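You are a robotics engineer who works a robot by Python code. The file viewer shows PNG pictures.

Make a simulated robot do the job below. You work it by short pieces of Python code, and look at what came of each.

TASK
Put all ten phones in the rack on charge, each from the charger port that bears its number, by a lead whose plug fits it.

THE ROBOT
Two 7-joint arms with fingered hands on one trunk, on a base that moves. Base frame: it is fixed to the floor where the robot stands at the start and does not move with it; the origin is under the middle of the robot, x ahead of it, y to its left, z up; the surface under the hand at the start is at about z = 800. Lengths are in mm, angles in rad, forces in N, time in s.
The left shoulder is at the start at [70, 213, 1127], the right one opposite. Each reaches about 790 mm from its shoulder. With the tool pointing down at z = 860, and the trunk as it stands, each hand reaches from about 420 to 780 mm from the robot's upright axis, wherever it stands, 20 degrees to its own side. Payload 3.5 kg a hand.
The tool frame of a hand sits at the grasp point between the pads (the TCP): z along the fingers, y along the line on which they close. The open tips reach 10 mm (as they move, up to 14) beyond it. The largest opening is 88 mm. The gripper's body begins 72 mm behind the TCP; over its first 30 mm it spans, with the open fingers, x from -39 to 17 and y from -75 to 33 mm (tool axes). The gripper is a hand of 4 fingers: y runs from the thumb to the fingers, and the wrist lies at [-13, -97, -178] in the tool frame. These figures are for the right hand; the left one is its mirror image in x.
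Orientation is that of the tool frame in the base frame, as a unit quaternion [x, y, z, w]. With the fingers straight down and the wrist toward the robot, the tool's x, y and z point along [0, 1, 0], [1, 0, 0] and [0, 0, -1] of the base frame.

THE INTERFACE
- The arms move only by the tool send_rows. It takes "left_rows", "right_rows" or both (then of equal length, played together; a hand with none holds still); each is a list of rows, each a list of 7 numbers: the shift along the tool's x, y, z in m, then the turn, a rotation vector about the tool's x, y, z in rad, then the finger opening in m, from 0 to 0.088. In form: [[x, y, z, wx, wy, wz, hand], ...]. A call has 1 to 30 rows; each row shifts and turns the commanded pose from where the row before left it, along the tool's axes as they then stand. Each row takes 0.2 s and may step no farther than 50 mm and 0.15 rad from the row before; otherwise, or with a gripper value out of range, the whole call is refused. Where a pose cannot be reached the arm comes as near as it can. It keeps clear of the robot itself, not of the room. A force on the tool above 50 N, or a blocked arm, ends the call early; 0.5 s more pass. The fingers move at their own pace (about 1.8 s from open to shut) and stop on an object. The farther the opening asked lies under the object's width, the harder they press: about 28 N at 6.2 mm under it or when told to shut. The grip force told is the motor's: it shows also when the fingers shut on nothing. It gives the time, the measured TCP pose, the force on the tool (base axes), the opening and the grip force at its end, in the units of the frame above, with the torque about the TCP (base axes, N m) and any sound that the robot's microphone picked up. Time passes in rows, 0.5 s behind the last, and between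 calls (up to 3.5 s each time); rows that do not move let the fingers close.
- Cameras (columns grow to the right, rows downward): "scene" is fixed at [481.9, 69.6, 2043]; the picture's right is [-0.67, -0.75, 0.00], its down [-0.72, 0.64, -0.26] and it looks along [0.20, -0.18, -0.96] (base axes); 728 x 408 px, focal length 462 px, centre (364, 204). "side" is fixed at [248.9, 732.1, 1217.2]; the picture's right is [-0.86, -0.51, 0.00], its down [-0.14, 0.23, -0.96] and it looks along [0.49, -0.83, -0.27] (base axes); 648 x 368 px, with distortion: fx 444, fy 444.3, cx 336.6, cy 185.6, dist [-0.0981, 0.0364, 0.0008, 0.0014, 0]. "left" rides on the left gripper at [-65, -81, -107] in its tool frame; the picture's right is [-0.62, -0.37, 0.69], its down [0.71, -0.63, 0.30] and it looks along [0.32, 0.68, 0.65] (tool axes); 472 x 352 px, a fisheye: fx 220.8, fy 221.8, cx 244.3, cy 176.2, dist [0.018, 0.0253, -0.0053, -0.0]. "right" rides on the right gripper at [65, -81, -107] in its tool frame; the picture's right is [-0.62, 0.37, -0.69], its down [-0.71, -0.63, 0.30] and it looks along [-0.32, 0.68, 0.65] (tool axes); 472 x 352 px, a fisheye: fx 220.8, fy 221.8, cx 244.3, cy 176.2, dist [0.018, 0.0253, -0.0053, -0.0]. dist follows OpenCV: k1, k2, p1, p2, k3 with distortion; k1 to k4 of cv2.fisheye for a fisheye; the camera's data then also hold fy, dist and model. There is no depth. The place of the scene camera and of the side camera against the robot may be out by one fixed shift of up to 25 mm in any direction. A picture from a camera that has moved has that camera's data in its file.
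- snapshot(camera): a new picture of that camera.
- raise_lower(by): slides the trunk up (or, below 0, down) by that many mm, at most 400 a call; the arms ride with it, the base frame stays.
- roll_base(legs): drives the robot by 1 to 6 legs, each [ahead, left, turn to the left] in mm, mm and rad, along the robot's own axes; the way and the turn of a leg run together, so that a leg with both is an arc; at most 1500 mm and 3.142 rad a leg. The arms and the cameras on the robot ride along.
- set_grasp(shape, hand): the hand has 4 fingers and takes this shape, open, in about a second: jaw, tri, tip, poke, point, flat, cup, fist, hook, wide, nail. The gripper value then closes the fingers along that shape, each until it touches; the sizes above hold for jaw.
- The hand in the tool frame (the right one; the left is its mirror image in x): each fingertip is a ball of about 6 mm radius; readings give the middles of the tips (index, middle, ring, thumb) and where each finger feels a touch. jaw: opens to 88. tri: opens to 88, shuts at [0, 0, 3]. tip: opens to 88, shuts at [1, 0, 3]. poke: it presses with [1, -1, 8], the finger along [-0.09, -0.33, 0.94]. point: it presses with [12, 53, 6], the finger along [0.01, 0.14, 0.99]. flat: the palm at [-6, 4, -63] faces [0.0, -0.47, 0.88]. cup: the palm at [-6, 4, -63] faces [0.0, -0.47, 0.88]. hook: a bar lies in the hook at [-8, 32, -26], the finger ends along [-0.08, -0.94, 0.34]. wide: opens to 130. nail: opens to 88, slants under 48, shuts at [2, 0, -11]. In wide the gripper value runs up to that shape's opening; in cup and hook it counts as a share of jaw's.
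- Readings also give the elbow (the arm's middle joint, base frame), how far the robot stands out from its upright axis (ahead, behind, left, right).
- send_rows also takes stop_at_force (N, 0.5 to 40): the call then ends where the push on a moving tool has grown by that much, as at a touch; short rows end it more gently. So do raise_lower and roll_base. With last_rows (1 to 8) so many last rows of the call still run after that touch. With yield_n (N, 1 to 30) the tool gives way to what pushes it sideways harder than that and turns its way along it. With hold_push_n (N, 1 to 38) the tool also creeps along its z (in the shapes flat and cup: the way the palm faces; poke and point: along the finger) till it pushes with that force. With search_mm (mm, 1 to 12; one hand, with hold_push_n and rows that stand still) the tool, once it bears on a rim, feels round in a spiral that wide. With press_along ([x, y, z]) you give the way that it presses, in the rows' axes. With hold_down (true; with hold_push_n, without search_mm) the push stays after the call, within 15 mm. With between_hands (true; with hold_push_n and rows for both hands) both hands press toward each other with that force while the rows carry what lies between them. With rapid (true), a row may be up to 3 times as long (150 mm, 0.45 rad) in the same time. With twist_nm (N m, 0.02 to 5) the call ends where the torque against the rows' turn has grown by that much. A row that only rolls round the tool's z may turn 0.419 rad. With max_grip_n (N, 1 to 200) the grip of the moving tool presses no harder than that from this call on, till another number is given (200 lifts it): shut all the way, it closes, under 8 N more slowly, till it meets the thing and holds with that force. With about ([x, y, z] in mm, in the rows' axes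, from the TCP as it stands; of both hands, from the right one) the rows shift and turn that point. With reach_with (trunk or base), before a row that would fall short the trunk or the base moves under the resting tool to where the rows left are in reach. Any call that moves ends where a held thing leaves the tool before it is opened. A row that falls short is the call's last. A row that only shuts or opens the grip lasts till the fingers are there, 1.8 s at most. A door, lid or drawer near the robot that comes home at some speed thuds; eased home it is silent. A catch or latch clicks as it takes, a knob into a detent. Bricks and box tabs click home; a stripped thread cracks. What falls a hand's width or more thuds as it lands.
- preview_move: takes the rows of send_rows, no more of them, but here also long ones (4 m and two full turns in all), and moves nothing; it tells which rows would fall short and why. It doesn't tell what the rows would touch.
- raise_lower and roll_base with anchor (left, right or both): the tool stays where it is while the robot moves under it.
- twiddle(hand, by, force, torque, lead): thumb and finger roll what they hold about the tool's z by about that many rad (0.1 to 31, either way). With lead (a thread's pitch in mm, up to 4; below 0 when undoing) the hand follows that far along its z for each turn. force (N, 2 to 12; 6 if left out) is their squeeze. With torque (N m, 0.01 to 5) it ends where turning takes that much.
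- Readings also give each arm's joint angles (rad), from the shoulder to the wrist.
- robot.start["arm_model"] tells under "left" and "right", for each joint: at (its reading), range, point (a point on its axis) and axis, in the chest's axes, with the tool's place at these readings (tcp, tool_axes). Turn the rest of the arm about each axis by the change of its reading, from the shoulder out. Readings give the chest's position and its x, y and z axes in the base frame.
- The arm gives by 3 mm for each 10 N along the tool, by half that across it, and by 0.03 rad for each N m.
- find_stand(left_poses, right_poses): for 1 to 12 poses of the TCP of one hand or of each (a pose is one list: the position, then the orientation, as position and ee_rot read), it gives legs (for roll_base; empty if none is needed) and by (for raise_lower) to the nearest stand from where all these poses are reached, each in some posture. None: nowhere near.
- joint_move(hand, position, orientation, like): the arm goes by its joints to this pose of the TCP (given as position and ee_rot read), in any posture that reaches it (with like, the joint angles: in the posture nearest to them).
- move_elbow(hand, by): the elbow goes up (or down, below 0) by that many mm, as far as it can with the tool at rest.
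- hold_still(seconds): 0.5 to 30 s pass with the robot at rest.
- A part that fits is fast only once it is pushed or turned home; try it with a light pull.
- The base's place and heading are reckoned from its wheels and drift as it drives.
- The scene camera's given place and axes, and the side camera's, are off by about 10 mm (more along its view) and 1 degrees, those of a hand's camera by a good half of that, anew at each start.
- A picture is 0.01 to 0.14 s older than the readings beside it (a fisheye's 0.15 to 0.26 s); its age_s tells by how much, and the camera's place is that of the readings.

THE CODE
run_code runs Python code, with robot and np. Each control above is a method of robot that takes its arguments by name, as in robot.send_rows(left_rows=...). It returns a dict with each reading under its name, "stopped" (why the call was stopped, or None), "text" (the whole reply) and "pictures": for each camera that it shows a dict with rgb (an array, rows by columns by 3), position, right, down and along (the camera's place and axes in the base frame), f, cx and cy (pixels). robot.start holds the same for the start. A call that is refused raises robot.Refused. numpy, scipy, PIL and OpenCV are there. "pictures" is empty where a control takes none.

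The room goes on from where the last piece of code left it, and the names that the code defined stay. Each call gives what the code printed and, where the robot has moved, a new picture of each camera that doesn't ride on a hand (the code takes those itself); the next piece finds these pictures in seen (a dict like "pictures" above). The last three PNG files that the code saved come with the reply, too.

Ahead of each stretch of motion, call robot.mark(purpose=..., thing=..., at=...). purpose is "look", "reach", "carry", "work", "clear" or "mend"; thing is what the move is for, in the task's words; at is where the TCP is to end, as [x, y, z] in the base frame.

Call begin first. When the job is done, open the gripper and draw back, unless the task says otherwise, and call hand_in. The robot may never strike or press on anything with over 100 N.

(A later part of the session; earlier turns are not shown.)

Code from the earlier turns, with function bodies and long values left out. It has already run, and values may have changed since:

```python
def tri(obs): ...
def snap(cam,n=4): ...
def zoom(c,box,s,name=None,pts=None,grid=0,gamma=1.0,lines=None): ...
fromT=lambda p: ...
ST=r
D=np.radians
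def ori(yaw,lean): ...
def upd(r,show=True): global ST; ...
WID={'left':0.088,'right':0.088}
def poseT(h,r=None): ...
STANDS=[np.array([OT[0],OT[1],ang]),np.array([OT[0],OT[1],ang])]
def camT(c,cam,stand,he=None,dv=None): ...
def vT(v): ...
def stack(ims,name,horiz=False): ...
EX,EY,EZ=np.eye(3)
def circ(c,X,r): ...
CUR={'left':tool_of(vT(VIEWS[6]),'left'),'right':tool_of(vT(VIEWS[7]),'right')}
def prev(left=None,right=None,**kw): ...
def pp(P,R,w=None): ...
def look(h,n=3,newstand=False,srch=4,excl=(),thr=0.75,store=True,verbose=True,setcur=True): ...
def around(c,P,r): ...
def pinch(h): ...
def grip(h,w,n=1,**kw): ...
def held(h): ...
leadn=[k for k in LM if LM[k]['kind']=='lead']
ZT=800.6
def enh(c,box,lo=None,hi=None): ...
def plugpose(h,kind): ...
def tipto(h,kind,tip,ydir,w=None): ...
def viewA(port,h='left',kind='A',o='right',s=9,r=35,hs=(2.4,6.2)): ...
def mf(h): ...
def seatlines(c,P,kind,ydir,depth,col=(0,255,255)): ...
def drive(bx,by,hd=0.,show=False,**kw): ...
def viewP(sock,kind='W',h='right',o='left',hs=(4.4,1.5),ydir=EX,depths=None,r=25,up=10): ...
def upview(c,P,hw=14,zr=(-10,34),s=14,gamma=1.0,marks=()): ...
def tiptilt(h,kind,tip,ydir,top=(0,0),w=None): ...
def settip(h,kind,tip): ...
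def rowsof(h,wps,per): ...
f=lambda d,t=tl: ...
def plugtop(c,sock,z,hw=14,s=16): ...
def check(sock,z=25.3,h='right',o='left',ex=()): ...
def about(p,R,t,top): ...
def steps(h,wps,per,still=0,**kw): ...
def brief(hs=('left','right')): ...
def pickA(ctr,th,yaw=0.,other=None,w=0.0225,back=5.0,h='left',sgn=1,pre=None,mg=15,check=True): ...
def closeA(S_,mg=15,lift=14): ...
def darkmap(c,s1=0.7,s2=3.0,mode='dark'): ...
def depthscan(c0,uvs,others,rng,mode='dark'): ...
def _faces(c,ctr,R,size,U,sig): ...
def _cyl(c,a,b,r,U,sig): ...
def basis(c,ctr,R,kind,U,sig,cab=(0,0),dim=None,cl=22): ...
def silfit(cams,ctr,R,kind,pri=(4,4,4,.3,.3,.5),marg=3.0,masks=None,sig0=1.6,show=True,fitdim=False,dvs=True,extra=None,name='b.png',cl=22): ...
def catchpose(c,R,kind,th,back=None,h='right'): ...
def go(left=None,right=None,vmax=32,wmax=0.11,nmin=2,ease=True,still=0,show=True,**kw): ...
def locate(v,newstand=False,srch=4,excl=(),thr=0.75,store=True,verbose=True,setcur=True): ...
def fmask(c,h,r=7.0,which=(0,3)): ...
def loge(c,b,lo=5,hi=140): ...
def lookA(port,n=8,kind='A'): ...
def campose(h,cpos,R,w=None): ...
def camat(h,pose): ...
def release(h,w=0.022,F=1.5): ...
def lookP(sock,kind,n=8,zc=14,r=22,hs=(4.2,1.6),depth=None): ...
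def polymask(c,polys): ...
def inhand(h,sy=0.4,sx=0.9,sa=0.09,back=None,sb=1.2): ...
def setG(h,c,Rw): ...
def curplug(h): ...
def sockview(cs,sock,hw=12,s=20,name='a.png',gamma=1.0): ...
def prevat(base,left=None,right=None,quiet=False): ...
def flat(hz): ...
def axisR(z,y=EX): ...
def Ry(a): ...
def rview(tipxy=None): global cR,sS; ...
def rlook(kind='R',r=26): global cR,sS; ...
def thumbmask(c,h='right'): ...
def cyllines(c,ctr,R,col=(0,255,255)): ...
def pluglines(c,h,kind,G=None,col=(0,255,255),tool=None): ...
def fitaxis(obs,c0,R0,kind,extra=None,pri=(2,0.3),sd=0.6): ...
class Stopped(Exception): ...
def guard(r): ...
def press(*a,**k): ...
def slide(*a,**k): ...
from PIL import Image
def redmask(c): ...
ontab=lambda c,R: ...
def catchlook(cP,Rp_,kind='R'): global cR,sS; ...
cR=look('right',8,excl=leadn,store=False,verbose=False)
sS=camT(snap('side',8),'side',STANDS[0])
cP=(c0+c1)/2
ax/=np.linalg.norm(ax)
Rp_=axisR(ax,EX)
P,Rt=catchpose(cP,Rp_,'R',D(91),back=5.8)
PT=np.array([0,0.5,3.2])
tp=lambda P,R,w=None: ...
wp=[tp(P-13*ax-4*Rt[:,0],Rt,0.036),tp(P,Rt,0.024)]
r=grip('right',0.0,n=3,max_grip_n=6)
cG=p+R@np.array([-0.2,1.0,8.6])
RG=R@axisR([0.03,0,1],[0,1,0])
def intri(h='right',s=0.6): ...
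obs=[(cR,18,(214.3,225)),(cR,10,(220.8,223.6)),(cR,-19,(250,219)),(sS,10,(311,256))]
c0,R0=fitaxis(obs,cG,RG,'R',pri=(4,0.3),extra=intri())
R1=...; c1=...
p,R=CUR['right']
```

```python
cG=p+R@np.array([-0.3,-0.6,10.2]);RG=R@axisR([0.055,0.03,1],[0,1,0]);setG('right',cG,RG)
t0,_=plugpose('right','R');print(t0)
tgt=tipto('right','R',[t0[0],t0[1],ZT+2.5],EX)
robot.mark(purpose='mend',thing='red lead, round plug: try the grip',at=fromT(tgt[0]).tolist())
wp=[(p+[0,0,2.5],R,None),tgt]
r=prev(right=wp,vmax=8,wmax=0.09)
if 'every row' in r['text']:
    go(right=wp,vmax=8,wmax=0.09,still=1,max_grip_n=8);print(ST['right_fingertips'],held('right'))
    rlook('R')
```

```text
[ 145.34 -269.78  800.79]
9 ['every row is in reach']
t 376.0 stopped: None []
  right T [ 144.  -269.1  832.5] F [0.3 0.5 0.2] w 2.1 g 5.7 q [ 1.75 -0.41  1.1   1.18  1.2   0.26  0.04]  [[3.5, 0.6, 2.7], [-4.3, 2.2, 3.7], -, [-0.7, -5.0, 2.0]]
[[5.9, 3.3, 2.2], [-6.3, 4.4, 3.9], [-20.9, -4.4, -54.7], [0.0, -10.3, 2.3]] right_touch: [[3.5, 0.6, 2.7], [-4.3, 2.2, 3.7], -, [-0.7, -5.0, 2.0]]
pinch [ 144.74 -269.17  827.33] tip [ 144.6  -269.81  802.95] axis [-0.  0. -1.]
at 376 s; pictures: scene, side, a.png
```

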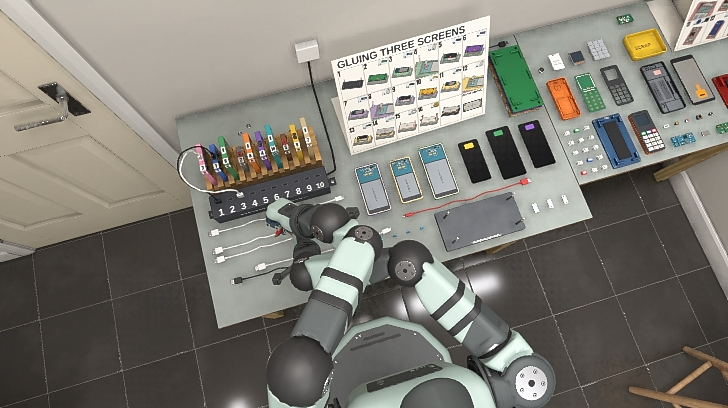

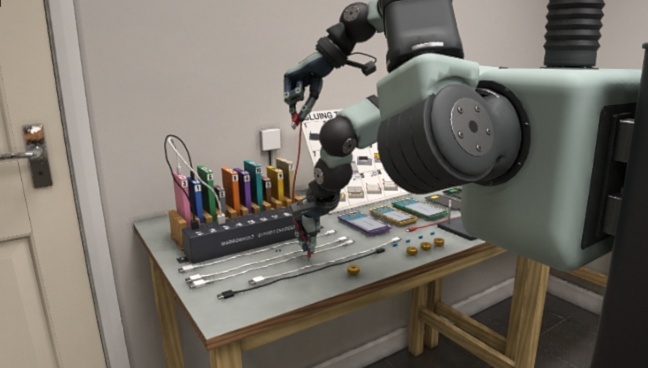

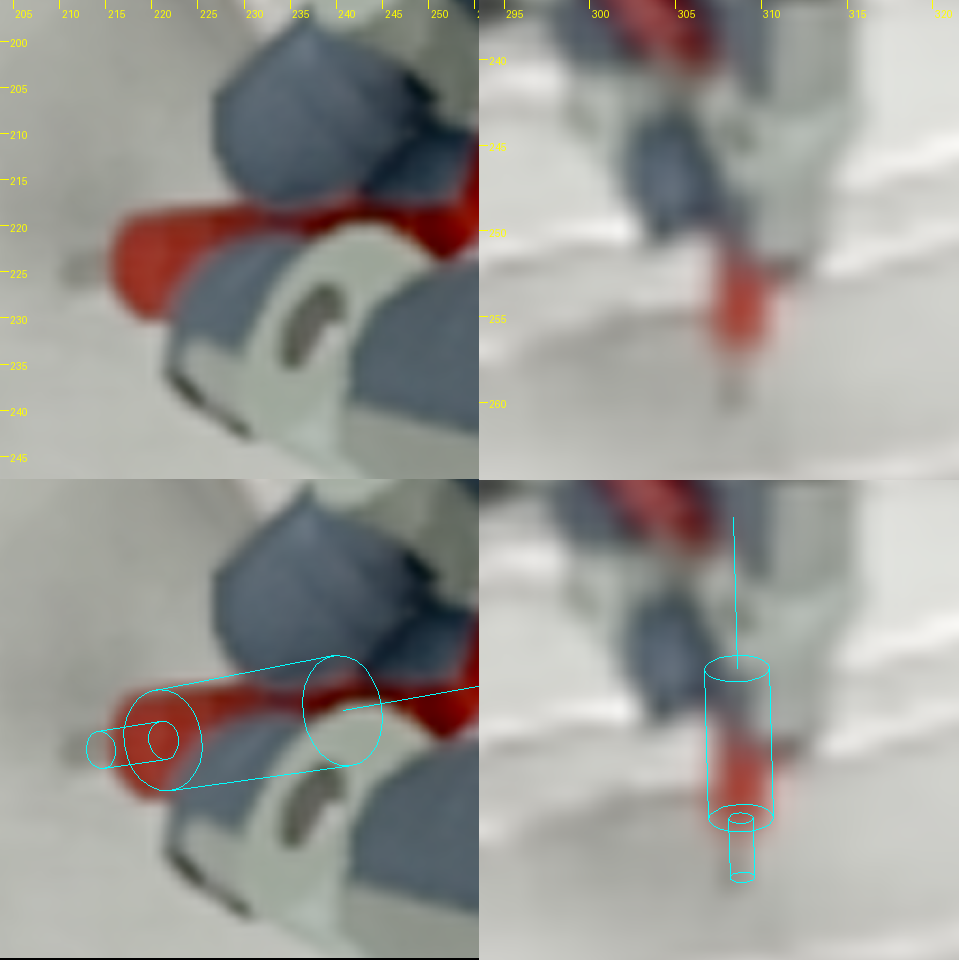

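```python
def plugpx(h='right',n=5):
    c=snap(h,n);a=redmask(c);b=a[212:238,205:232];m=np.clip((b-b.max()*0.35)/(b.max()*0.3),0,1)
    cols=m.sum(0);u=205+np.interp(3.0,np.maximum.accumulate(cols),np.arange(len(cols)));k=int(round(u-205+3));v=212+(m[:,k]*np.arange(26)).sum()/max(m[:,k].sum(),1e-6)
    return np.round([u,v],2),c
def dstep(d,h='right',n=1,still=3,**kw):
    p,R=CUR[h];r=steps(h,[(p+np.array(d,float),R)],[n],still=still,**kw);print('   tips',ST[h+'_fingertips'][0],ST[h+'_fingertips'][1],ST[h+'_fingertips'][3],'w',ST[h+'_opening'] if h+'_opening' in ST else '', 'px',plugpx(h)[0] if h=='right' else '');return guard(r)
print(plugpx()[0])
r=dstep([0,0,-5],n=2,stop_at_force=2.0)
print(plugpose('right','R')[0])
r=dstep([0,0,-1.0])
```

```text
[215.62 224.45]
t 377.2 stopped stopped in row 3 (right hand): the force [] cmd [ 0.  0. -5.] read [ 0.05 -0.54 -1.8 ] F [ 0.31 -0.18  0.3 ] g 7.1 right_touch: [[4.2, 2.0, 2.1], [-2.8, 1.7, 3.7], -, [0.4, -6.0, 2.4]]
   tips [7.2, 3.9, 3.0] [-6.1, 4.2, 4.3] [0.0, -10.3, 2.3] w  px [214.22 223.21]
[ 144.6  -269.81  801.15]
t 378.5 stopped None [] cmd [ 0.  0. -1.] read [-1.25  1.16 -1.6 ] F [ 0.22 -0.42  0.71] g 3.5 right_touch: [[2.6, 4.9, 2.5], -, -, -]
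   tips [6.3, 2.9, 2.0] [-8.3, -0.8, 1.0] [0.6, -1.8, 0.4] w  px [205.   224.46]
at 379 s; pictures: scene, side
```

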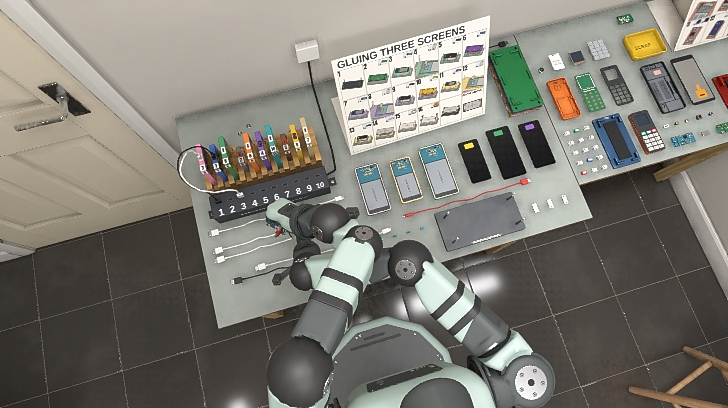

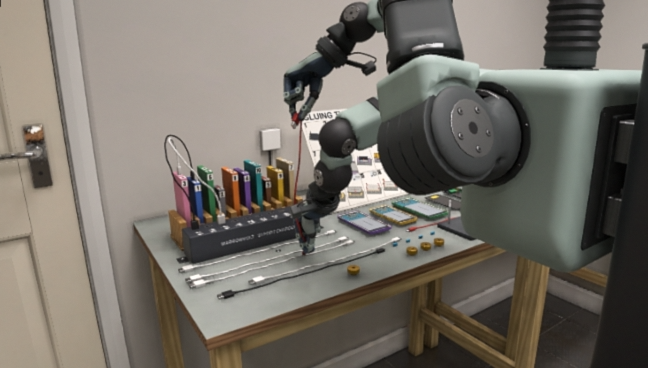

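```python
cR=look('right',8,excl=leadn,store=False,verbose=False);sS=camT(snap('side',8),'side',STANDS[0])
P=pinch('right');ims=[]
for c,r_ in((cR,60),(sS,30)):
    b=around(c,P+[0,0,10],r_);ims.append(zoom(enh(c,b),b,360/r_,grid=10))
stack(ims,'a.png',True);print(P,ST['right_fingertips'],ST['text'])
```

```text
[ 143.85 -268.8   824.2 ] [[6.3, 2.9, 2.0], [-8.3, -0.8, 1.0], [-20.9, -4.4, -54.7], [0.6, -1.8, 0.4]] t: 378.5
left_position: [731.0, 48.7, 1110.1]
left_ee_rot: [0.683, 0.699, 0.148, -0.15]
left_contact_force: [-0.3, -0.1, 0.1]
left_mean force: [0.18, 0.25, -0.16]
left_wrist_torque: [-0.02, 0.03, 0.01]
left_width: 4.2
left_grip_force: 18.1
left_shape: tip
left_fingertips: [[-2.4, 6.5, 2.1], [7.6, -1.7, -50.1], [20.8, -4.1, -55.1], [-1.8, -7.6, 1.8]]
left_touch: [[-2.2, 4.1, 3.2], -, -, [-2.1, -4.5, 2.1]]
left_joint angles: [2.73, -0.148, 0.654, 1.674, 1.237, -0.602, 0.019]
left_elbow: [485.4, 162.7, 1385.1]
right_position: [730.8, 21.2, 829.1]
right_ee_rot: [0.85, 0.525, -0.032, 0.0]
right_contact_force: [0.2, 0.0, 0.3]
right_mean force: [0.01, -0.48, 0.71]
right_wrist_torque: [0.02, 0.0, 0.02]
right_width: 0.9
right_grip_force: 3.5
right_shape: tri
right_fingertips: [[6.3, 2.9, 2.0], [-8.3, -0.8, 1.0], [-20.9, -4.4, -54.7], [0.6, -1.8, 0.4]]
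right_touch: [[2.6, 4.9, 2.5], -, -, -]
right_joint angles: [1.731, -0.408, 1.126, 1.173, 1.22, 0.286, 0.026]
right_elbow: [491.6, -87.9, 1157.8]
right joints allow a turn about the tool's z of: [0.0, -2.269]
trunk travel left (down, up): [-691.0, 149.0]
robot x, y, heading: [228.8, 123.8, -0.469]
stands out: [531.0, 265.0, 274.0, 282.0]
chest position: [234.6, 122.0, 1128.5]
chest axes: [[0.8937, -0.4486, -0.0032], [0.4486, 0.8937, -0.0007], [0.0031, -0.0008, 1.0]]
at 379 s; pictures: a.png
```

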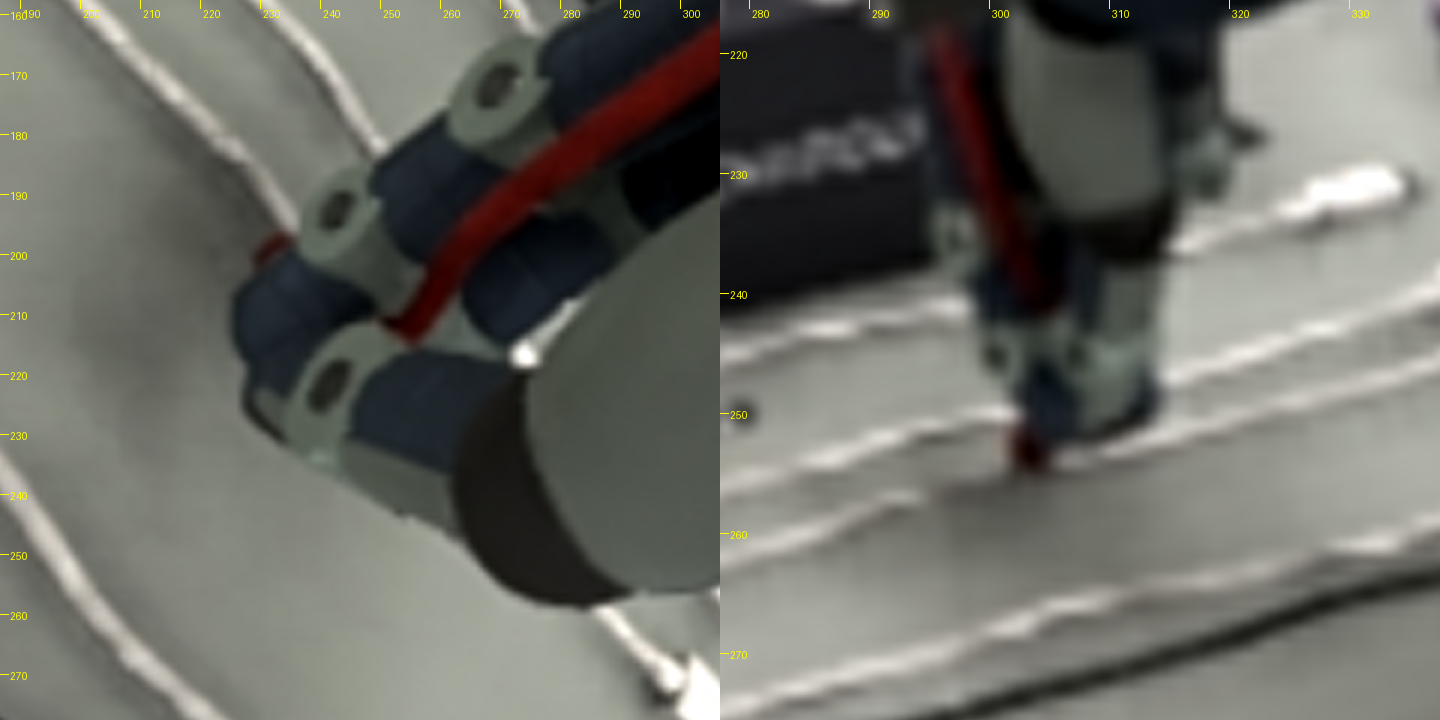

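```python
p,R=CUR['right']
robot.mark(purpose='mend',thing='red lead, round plug',at=fromT(p+[0,-4,26]).tolist())
go(right=[(p+[-2,0,8],R,0.008),(p+[-2,-1,18],R,0.018),(p+[0,-4,26],R,0.034)],vmax=5,ease=False,still=1)
cR=look('right',8,excl=leadn,store=False,verbose=False);sS=camT(snap('side',8),'side',STANDS[0])
P=pinch('right');ims=[]
for c,r_ in((cR,60),(sS,30)):
    b=around(c,P+[0,0,-10],r_);ims.append(zoom(enh(c,b),b,360/r_,grid=10))
stack(ims,'a.png',True);print(P,ST['right_fingertips'],held('right'))
```

```text
t 381.1 stopped: None []
  right T [ 145.4 -274.1  855.5] F [-0.1 -0.5  0.7] w 32.6 g 0.0 q [ 1.79 -0.38  1.17  1.22  1.25  0.26  0.03] 
[ 145.25 -273.6   850.35] [[7.1, 23.1, 3.1], [-7.2, 23.4, 2.9], [-20.7, -4.9, -46.6], [-0.5, -23.5, 2.1]] None
at 383 s; pictures: scene, side, a.png
```

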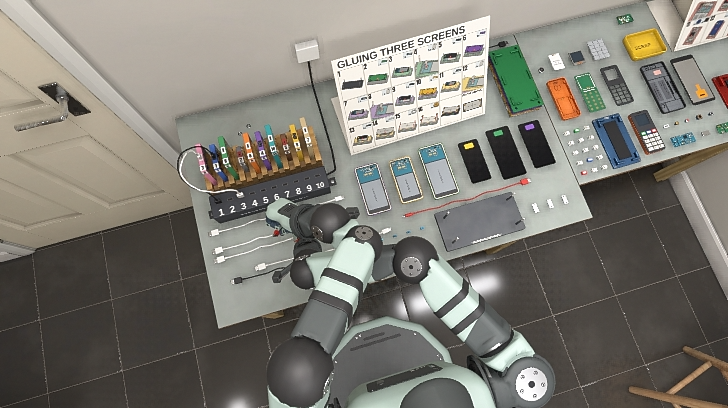

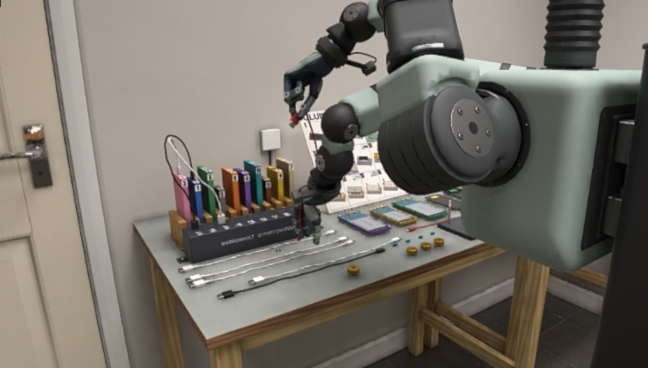

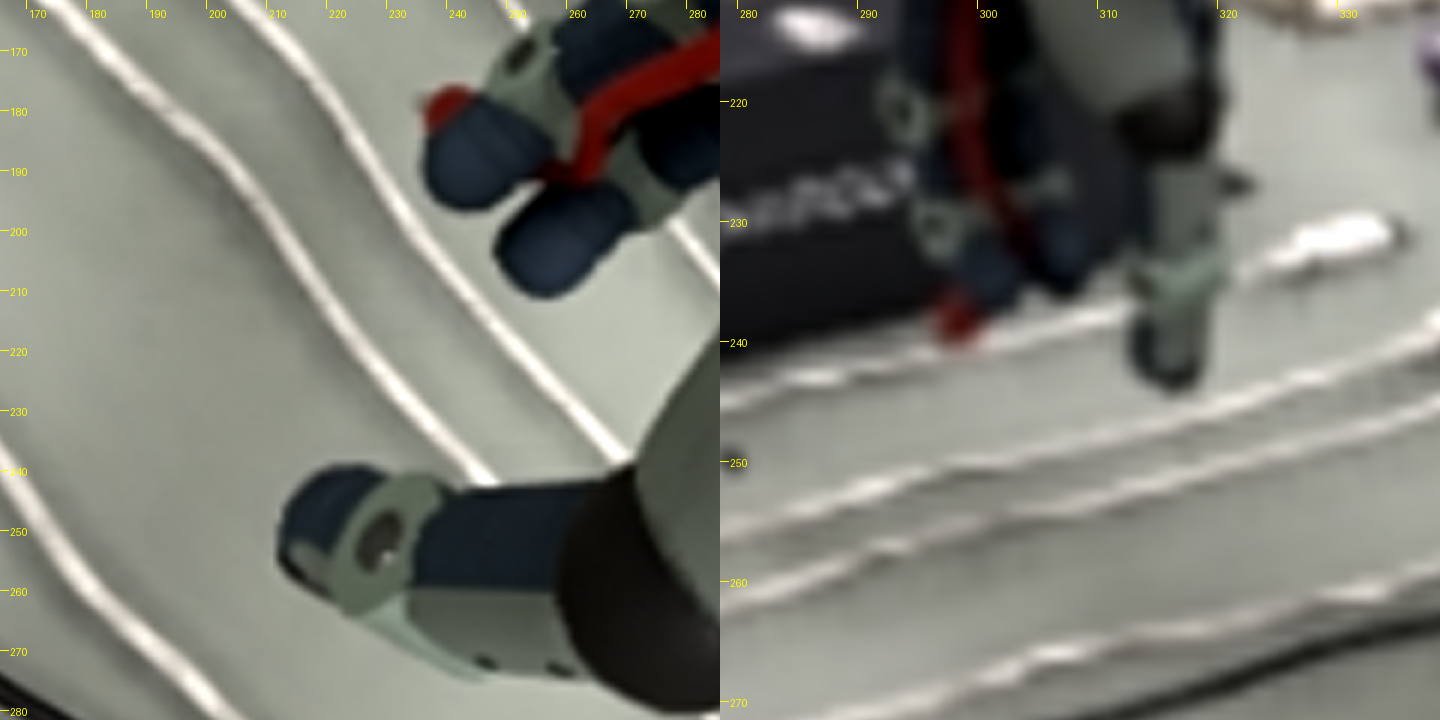

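```python
p,R=CUR['right']
for a,b in(((261,191),(304,233)),((240.5,181),(298.5,238.5))):
    X,res=tri([(cR,a),(sS,b)]);print(X,'tool',R.T@(X-p),res)
P=p+R@np.array([0,28,3.]);ims=[]
for c,r_ in((cR,24),(sS,13)):
    b=around(c,P,r_);tp_=ST['right_fingertips'];L=[np.array(circ(c,p+R@np.array(tp_[i]),6.0)) for i in (0,1,3)]
    ims.append(stack([zoom(loge(c,b,10,220),b,240/r_,grid=5),zoom(loge(c,b,10,220),b,240/r_,lines=[np.vstack([l,l[:1]]) for l in L])],None))
stack(ims,'a.png',True)
```

```text
[ 184.07 -282.24  847.64] tool [-8.56 38.19  5.72] [array([-0.2, -0.3]), array([ 0.1, -0. ])]
[ 181.7  -266.63  839.2 ] tool [ 7.49 36.1  13.37] [array([0., 0.]), array([-0.,  0.])]
at 383 s; pictures: a.png
```

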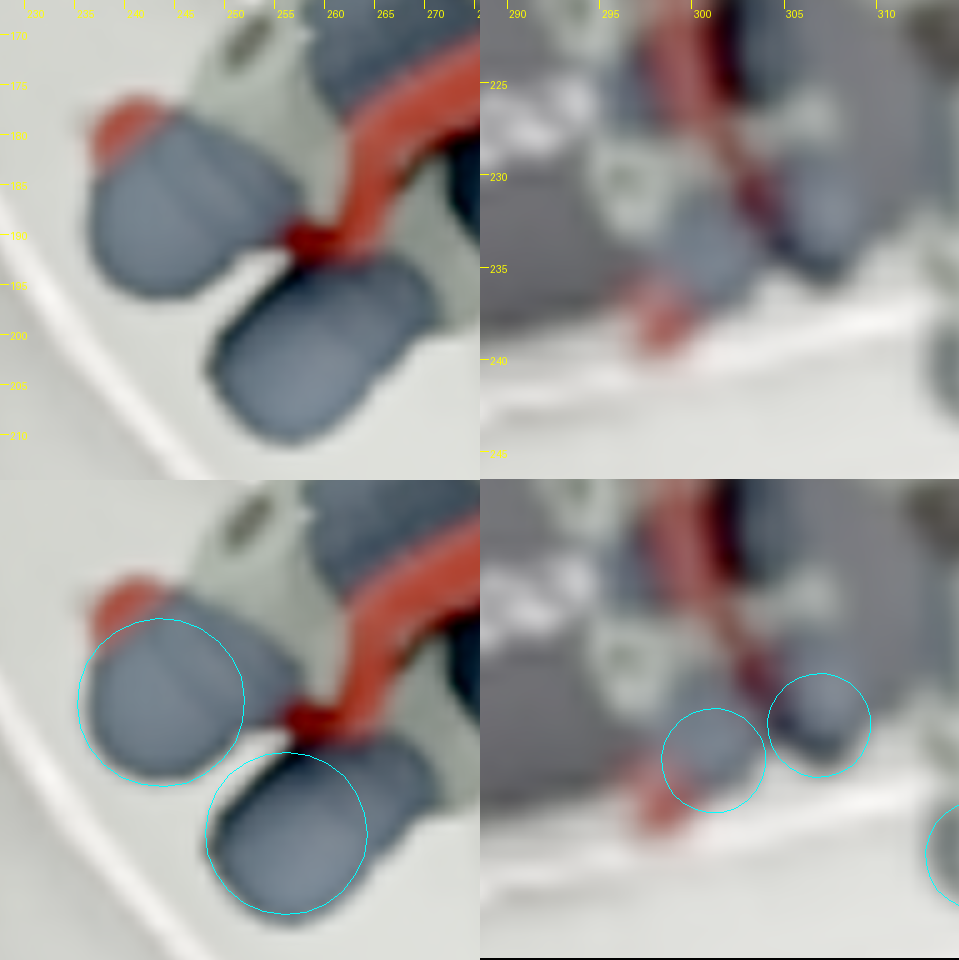

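```python
Rn=ori(0,D(18));wp=[pp([118,-284,840],Rn,0.034)]
robot.mark(purpose='mend',thing='red lead, round plug',at=fromT(wp[-1][0]).tolist())
r=prev(right=wp,vmax=10,wmax=0.08)
if 'every row' in r['text']:
    go(right=wp,vmax=10,wmax=0.08)
    r=robot.set_grasp(shape='tip',hand='right');upd(r,False);WID['right']=0.088;print(ST['right_fingertips'],[l for l in r['text'].split('\n') if 'heard' in l])
    cR=look('right',8,excl=leadn,store=False,verbose=False);sS=camT(snap('side',8),'side',STANDS[0])
    ims=[]
    for c,r_ in((cR,60),(sS,30)):
        b=around(c,[135,-280,825],r_);ims.append(zoom(enh(c,b),b,360/r_,grid=5))
    stack(ims,'a.png',True)
```

```text
7 ['every row is in reach']
t 385.2 stopped: None []
  right T [ 116.  -285.6  843.8] F [-0.   0.3 -0.1] w 33.0 g 0.1 q [ 1.74 -0.05  1.19  1.72  1.    0.59  0.26] 
[[1.1, 49.0, 1.7], [-7.5, -2.0, -36.3], [-20.7, -4.9, -46.6], [0.2, -49.6, 1.2]] []
at 386 s; pictures: scene, side, a.png
```

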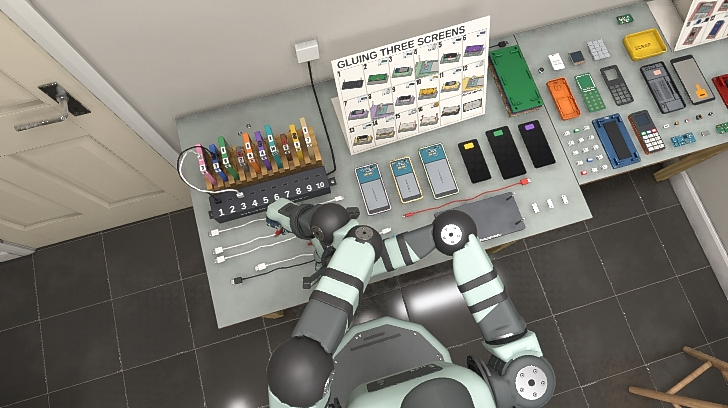

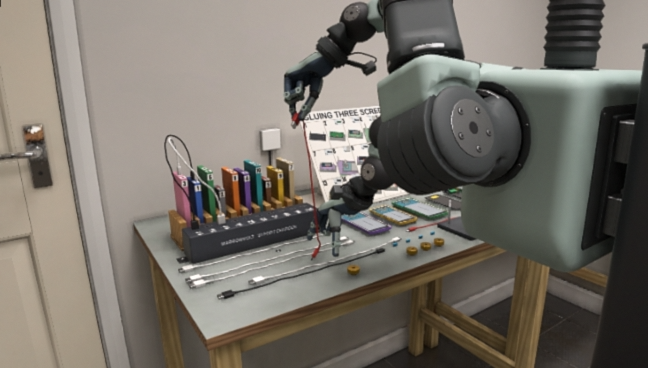

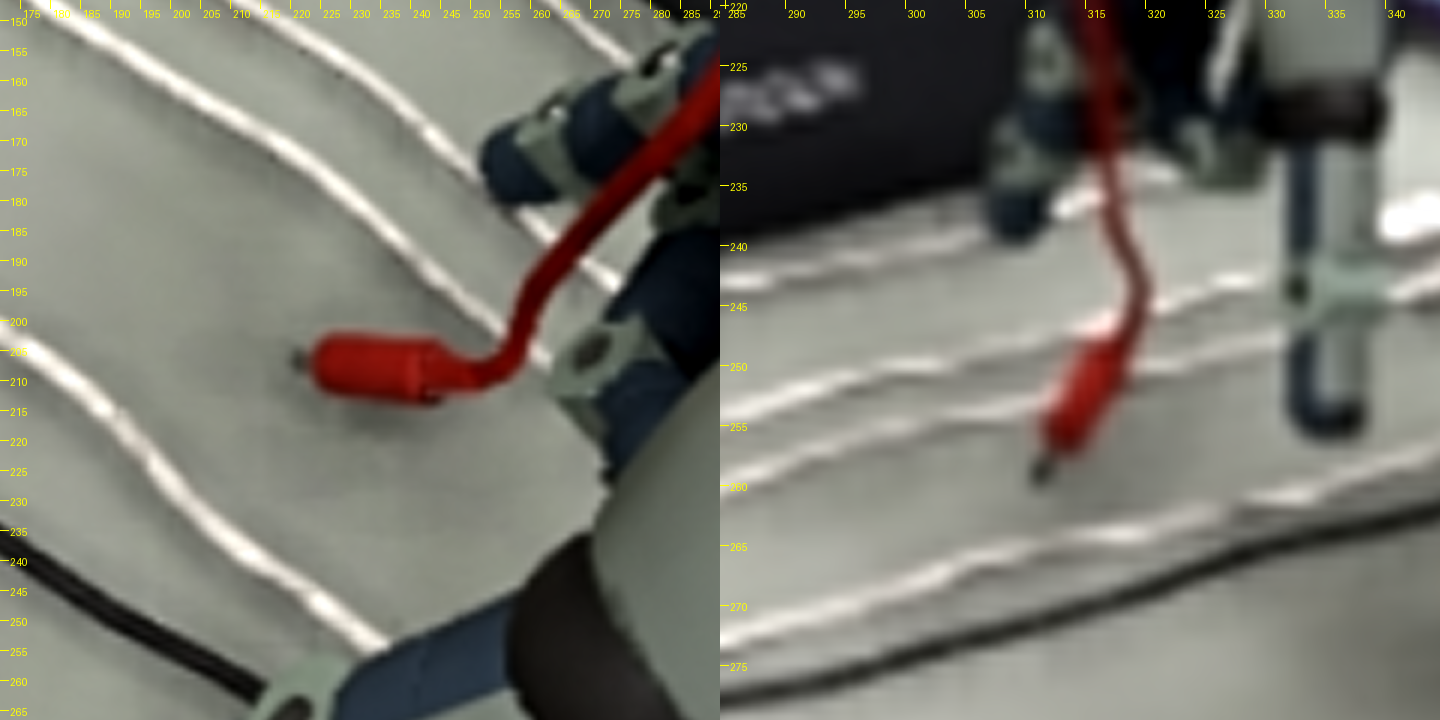

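```python
def tipcheck(cs,h='right',which=(0,3),rad=5.3,name='a.png'):
    p,R=CUR[h];tp_=ST[h+'_fingertips'];rows=[]
    for c,r_ in cs:
        ims=[]
        for i in which:
            X=p+R@np.array(tp_[i]);b=around(c,X,r_);l=np.array(circ(c,X,rad))
            ims.append(zoom(enh(c,b),b,180/r_,lines=[np.vstack([l,l[:1]])],grid=5))
        rows.append(stack(ims,None,True))
    stack(rows,name)
sS=camT(snap('side',16),'side',STANDS[0])
tipcheck([(cR,14),(sS,7)])
print(CUR['right'][0]-poseT('right')[0])
```

```text
[ 0.62  1.31 -0.38]
at 386 s; pictures: a.png
```

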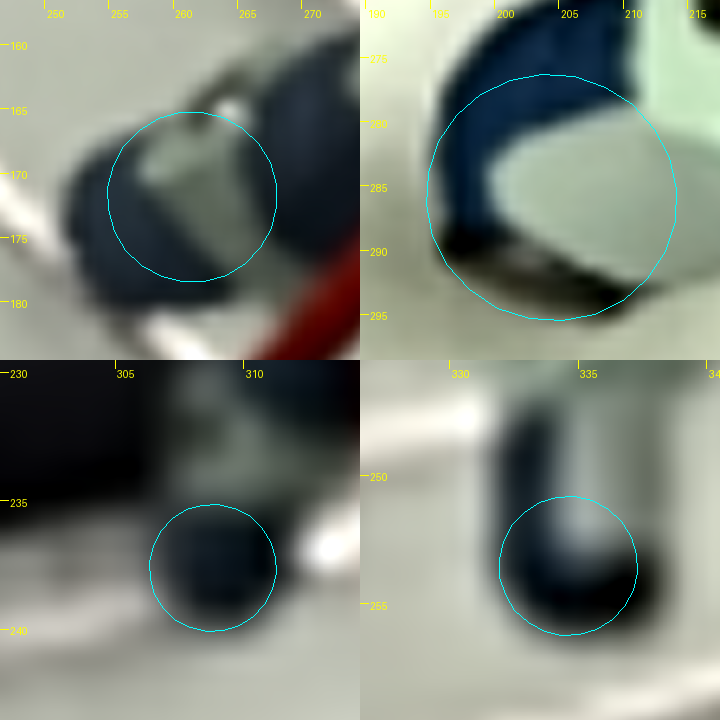

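```python
cR=look('right',10,excl=leadn,store=False,verbose=False)
tipcheck([(cR,14),(sS,7)],name='c.png')
ims=[]
for c,r_ in((cR,24),(sS,12)):
    b=around(c,[143,-285,820],r_);ims.append(zoom(enh(c,b),b,300/r_,grid=5))
stack(ims,'a.png',True)
obs=[(cR,18,(221,206.5)),(cR,10,(227,207.3)),(cR,-10,(242.5,208.5)),(sS,18,(311,259.5)),(sS,10,(313,255.5)),(sS,-10,(317.5,248.8))]
c0,R0=fitaxis(obs,np.array([143,-285,817.]),axisR([0.25,0.45,-0.85]),'R',pri=(8,0.5))
c1,R1=silfit([(cR,1.0),(sS,1.0)],c0,R0,'R',cl=9)
print(c1+18*R1[:,2])
```

```text
res [ 0.3  0.2 -0.3 -0.2  0.1  0.2 -0.  -0.5 -0.4  1.1 -0.3 -0.6 -0.4  0.3  0.2  0.  -0. ]
ctr [ 140.09 -282.65  818.51] axis [ 0.24  0.44 -0.87] tip [ 144.35 -274.78  802.89]
ctr [ 140.7  -283.11  817.63] axis [ 0.19  0.49 -0.85] width dir [ 0.98 -0.09  0.16] 
 q [-0.81  0.46  0.71] [2.97 3.23 0.01] sd [0.49 0.43 0.72] [ 1.17  1.26 26.54] dim [ 7.91  7.9  20.  ] px [-0.01  0.05 -0.1  -0.08] cost 85.8
[ 144.06 -274.25  802.32]
at 386 s; pictures: c.png, a.png, b.png
```

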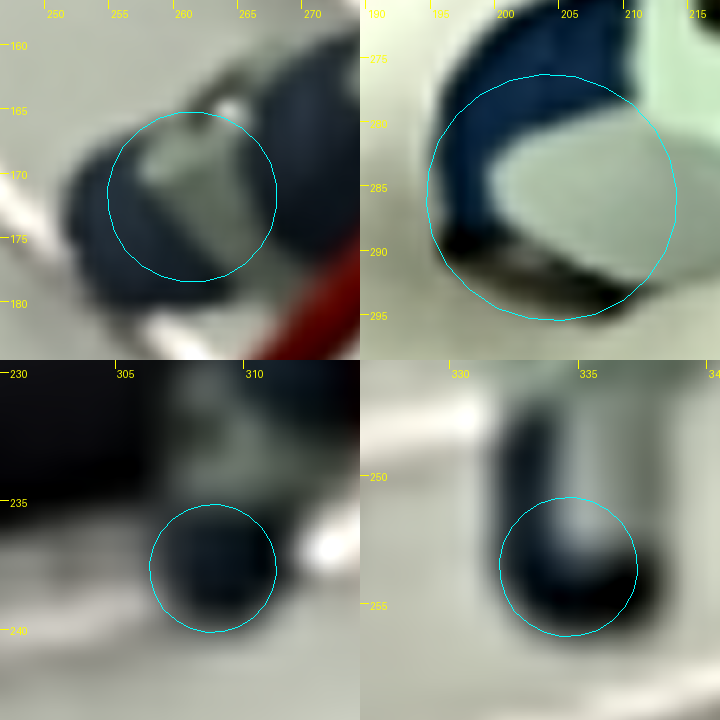

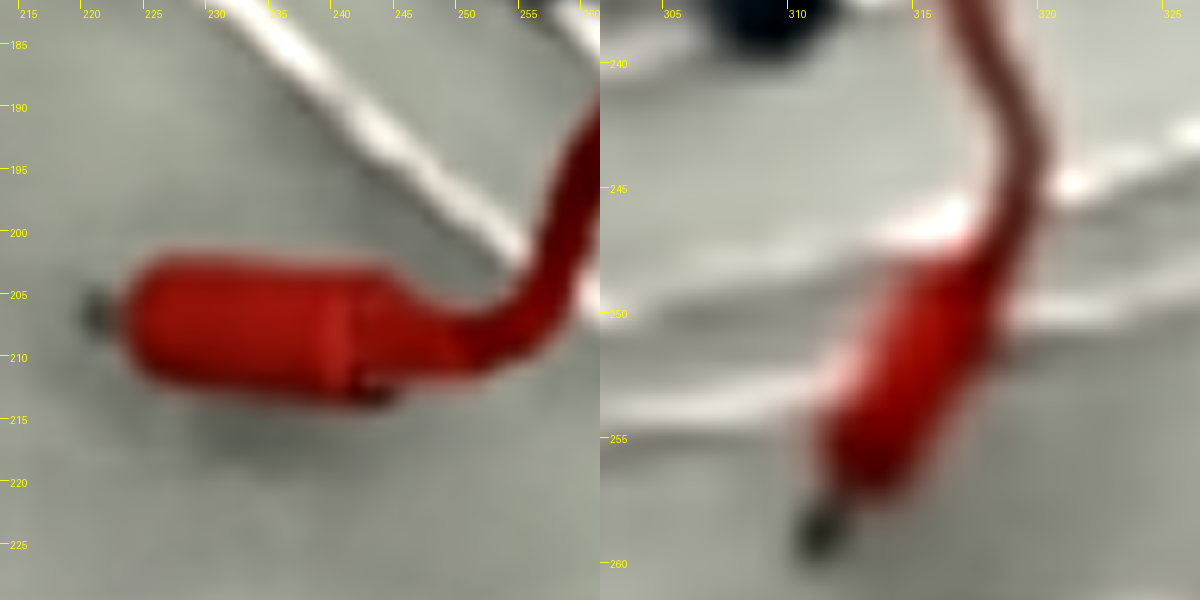

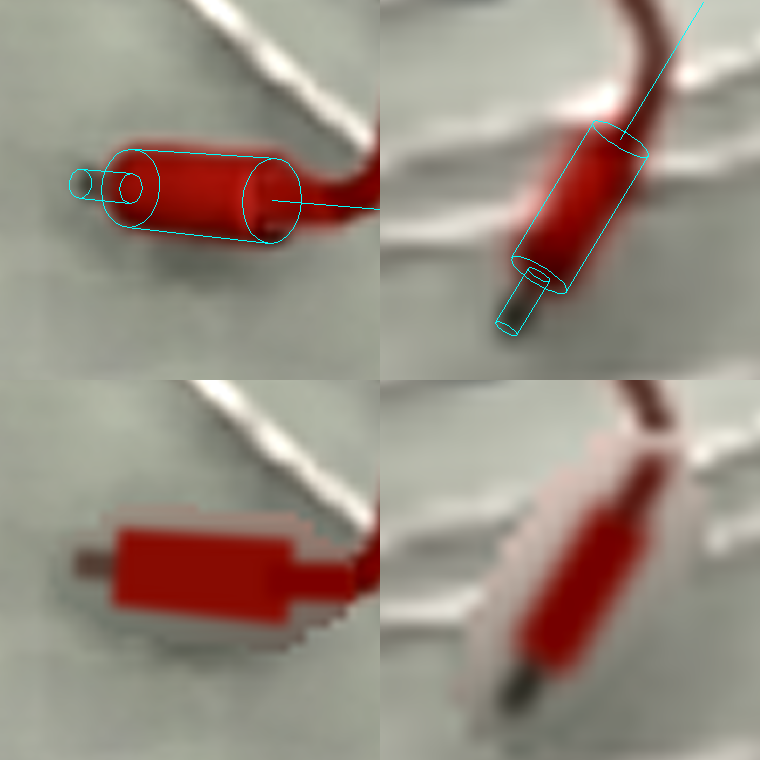

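```python
ontab=lambda c,R:[((c+R[:,2]*18)[2]-801.1)/0.3]
c1,R1=silfit([(cR,1.0),(sS,0.6)],c1,R1,'R',cl=9,extra=ontab,dvs=0.3)
cP,ax=c1,R1[:,2];cR_prev=cR
Rp_=axisR(ax,EX);P,Rt=catchpose(cP,Rp_,'R',D(95),back=14.3)
PT=np.array([0.6,-0.8,2.9])
wp=[tp(P-8*ax-6*Rt[:,0]-6*Rt[:,1],Rt,0.05),tp(P-1.5*ax-1*Rt[:,0],Rt,0.03),tp(P,Rt,0.020)]
robot.mark(purpose='mend',thing='red lead, round plug',at=fromT(wp[-1][0]).tolist())
r=prev(right=wp,vmax=5,wmax=0.05)
if 'every row' in r['text']:
    go(right=wp,vmax=5,wmax=0.05,still=4,max_grip_n=3)
    catchlook(cP,Rp_)
    c2,R2=silfit([(cR,1.0),(cR_prev,1.0)],cP,Rp_,'R',masks=[fmask(cR,'right',7.5),None],cl=9,name='b.png')
    c3,R3=silfit([(cR,1.0)],cP,Rp_,'R',masks=[fmask(cR,'right',7.5)],cl=9,extra=ontab,name='c.png')
    p,R=CUR['right']
    for c_,R_ in((cP,Rp_),(c2,R2),(c3,R3)): print('neck',R.T@(c_-14.3*R_[:,2]-p),'axis',R.T@R_[:,2],'tip',c_+18*R_[:,2])
```

```text
ctr [ 141.48 -283.28  816.53] axis [ 0.18  0.49 -0.85] width dir [ 0.98 -0.08  0.16] 
 q [-0.71  0.6   0.99] [0.29 0.09 0.  ] sd [0.33 0.37 0.32] [ 0.92  1.05 26.74] dim [ 7.91  7.9  20.  ] px [-0.02  0.08 -0.11 -0.01] cost 64.9
9 ['every row is in reach']
t 389.0 stopped: None []
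  right T [ 138.6 -292.8  831.2] F [-0.3  0.  -0. ] w 21.8 g 0.1 q [ 1.67 -0.02  1.1   1.75  0.87  0.87  0.28] 
[ 139.41 -289.87  826.77] [[0.2, 16.0, 3.1], [-7.5, -3.3, -39.0], [-20.7, -4.9, -46.6], [0.5, -16.3, 1.4]]
ctr [ 139.08 -282.48  819.62] axis [ 0.23  0.45 -0.87] width dir [ 0.97 -0.11  0.2 ] 
 q [ 2.24 -1.94 -2.67] [-2.64 -2.82 -0.  ] sd [0.88 0.8  1.25] [ 1.04  1.04 26.4 ] dim [ 7.9  7.9 20. ] px [ 0.02 -0.05 -0.04  0.05] cost 104.9
ctr [ 137.56 -289.3   817.29] axis [ 0.43  0.09 -0.9 ] width dir [ 0.9  -0.17  0.41] 
 q [-4.82 -3.19 -4.33] [-16.02 -22.19   0.  ] sd [0.69 1.08 0.59] [ 6.76  4.9  26.59] dim [ 7.9  7.9 20. ] px [-0. -0.] cost 5.6
neck [ 0.38 -0.87  1.8 ] axis [0.09 0.   1.  ] tip [ 144.74 -274.4   801.22]
neck [ 3.08 -3.47 -1.09] axis [0.04 0.05 1.  ] tip [ 143.15 -274.46  804.03]
neck [ 0.65 -7.91 -0.95] axis [-0.29  0.27  0.92] tip [ 145.22 -287.65  801.08]
at 389 s; pictures: scene, side, a.png, b.png, c.png
```

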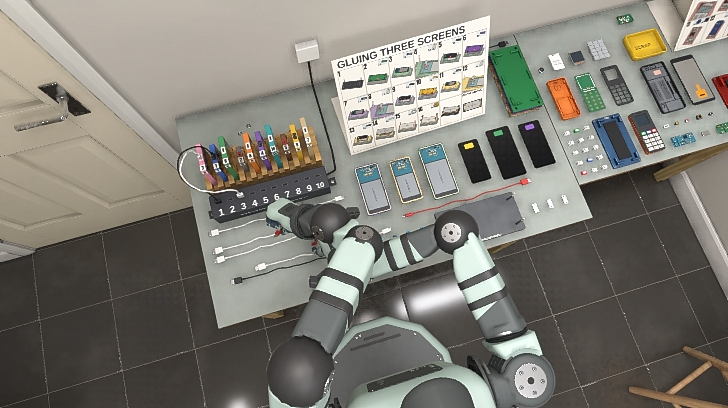

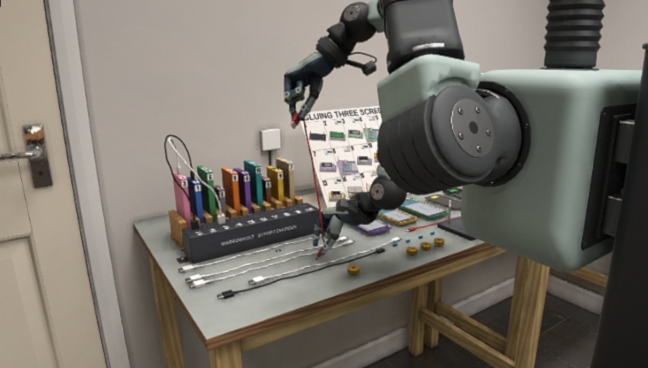

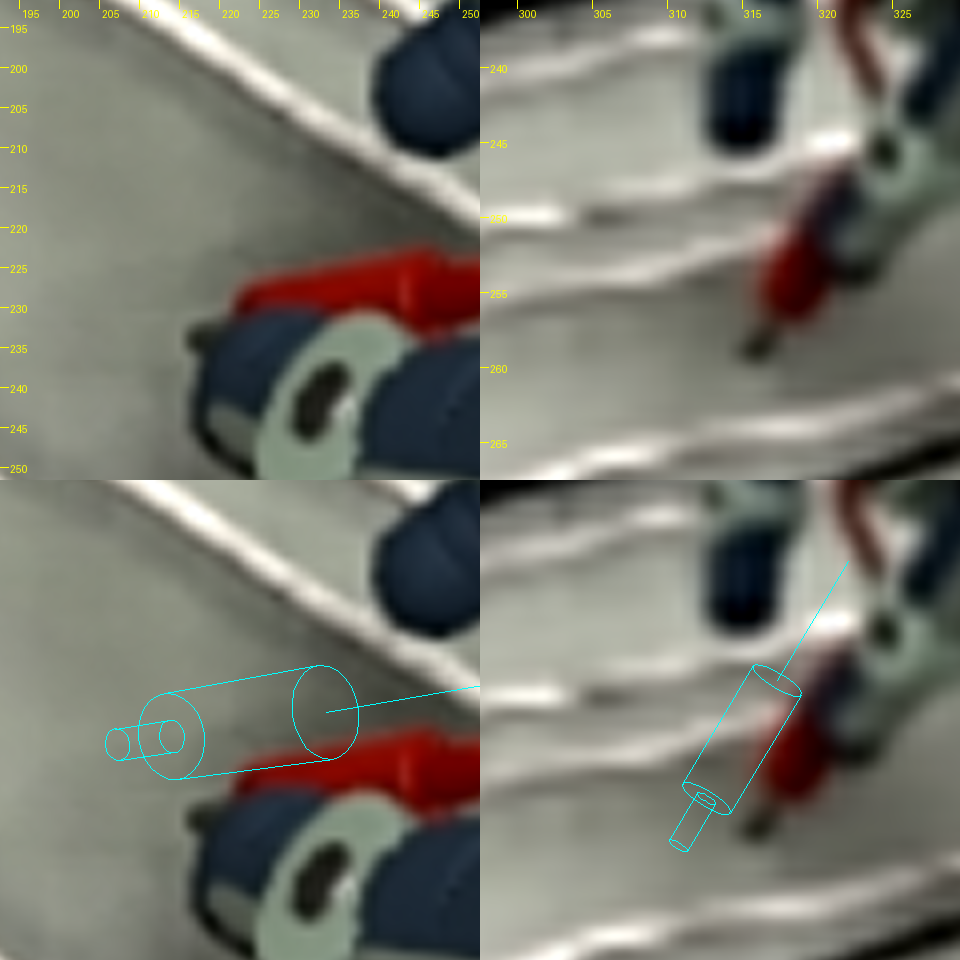

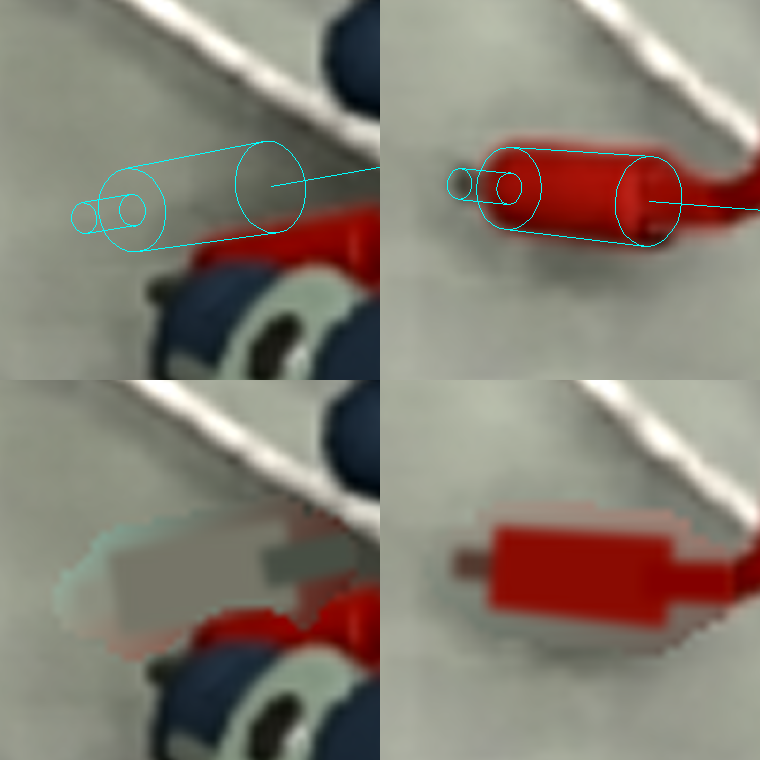

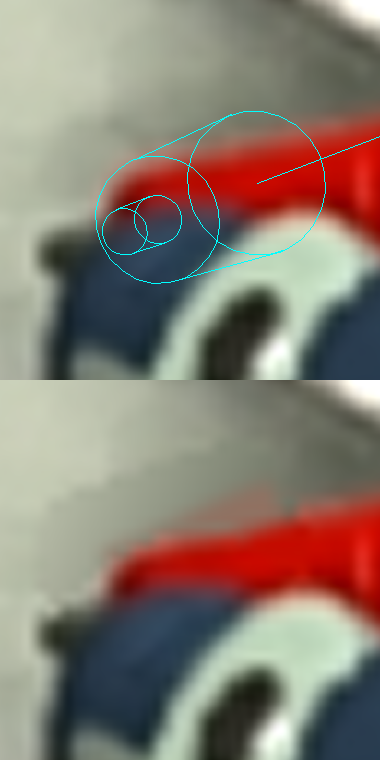

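```python
obs=[(cR,18,(217.3,234)),(cR,10,(225,232)),(cR,-10,(246,228.3)),(sS,18,(315.8,259)),(sS,10,(318,255))]
c0,R0=fitaxis(obs,cP+[0,-12,0],Rp_,'R',pri=(8,0.2))
c1,R1=silfit([(cR,1.0),(sS,1.0)],c0,R0,'R',masks=[fmask(cR,'right',7.5),fmask(sS,'right',7.5)],cl=9)
for c_,R_ in((c0,R0),(c1,R1)): print('neck',R.T@(c_-14.3*R_[:,2]-p),'axis',R.T@R_[:,2],'tip',c_+18*R_[:,2])
Image.fromarray(np.clip(cR['rgb'],0,255).astype(np.uint8)).crop((180,40,472,300)).resize((876,780),Image.BICUBIC).save('a.png')
Image.fromarray(np.clip(sS['rgb'],0,255).astype(np.uint8)).crop((270,90,400,275)).resize((650,925),Image.BICUBIC).save('c.png')
```

```text
res [ 0.2 -0.3 -0.2  0.7  0.1 -0.1  0.1 -0.6 -0.7  0.6 -0.5  0.3  0.4  0.3 -0.1]
ctr [ 137.27 -292.57  819.35] axis [ 0.12  0.48 -0.87] tip [ 139.52 -283.93  803.72]
ctr [ 138.68 -293.06  817.12] axis [ 0.09  0.5  -0.86] width dir [ 1.   -0.05  0.08] 
 q [-1.51  1.19  1.88] [1.87 1.44 0.  ] sd [0.78 0.87 0.96] [ 1.7   2.   28.17] dim [ 7.9  7.9 20. ] px [-0.    0.02 -0.04 -0.04] cost 50.3
neck [-6.6  -2.94 -5.33] axis [ 0.07 -0.05  1.  ] tip [ 139.52 -283.93  803.72]
neck [-8.33 -1.39 -3.23] axis [ 0.09 -0.09  0.99] tip [ 140.34 -283.99  801.66]
at 389 s; pictures: b.png, a.png, c.png
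```

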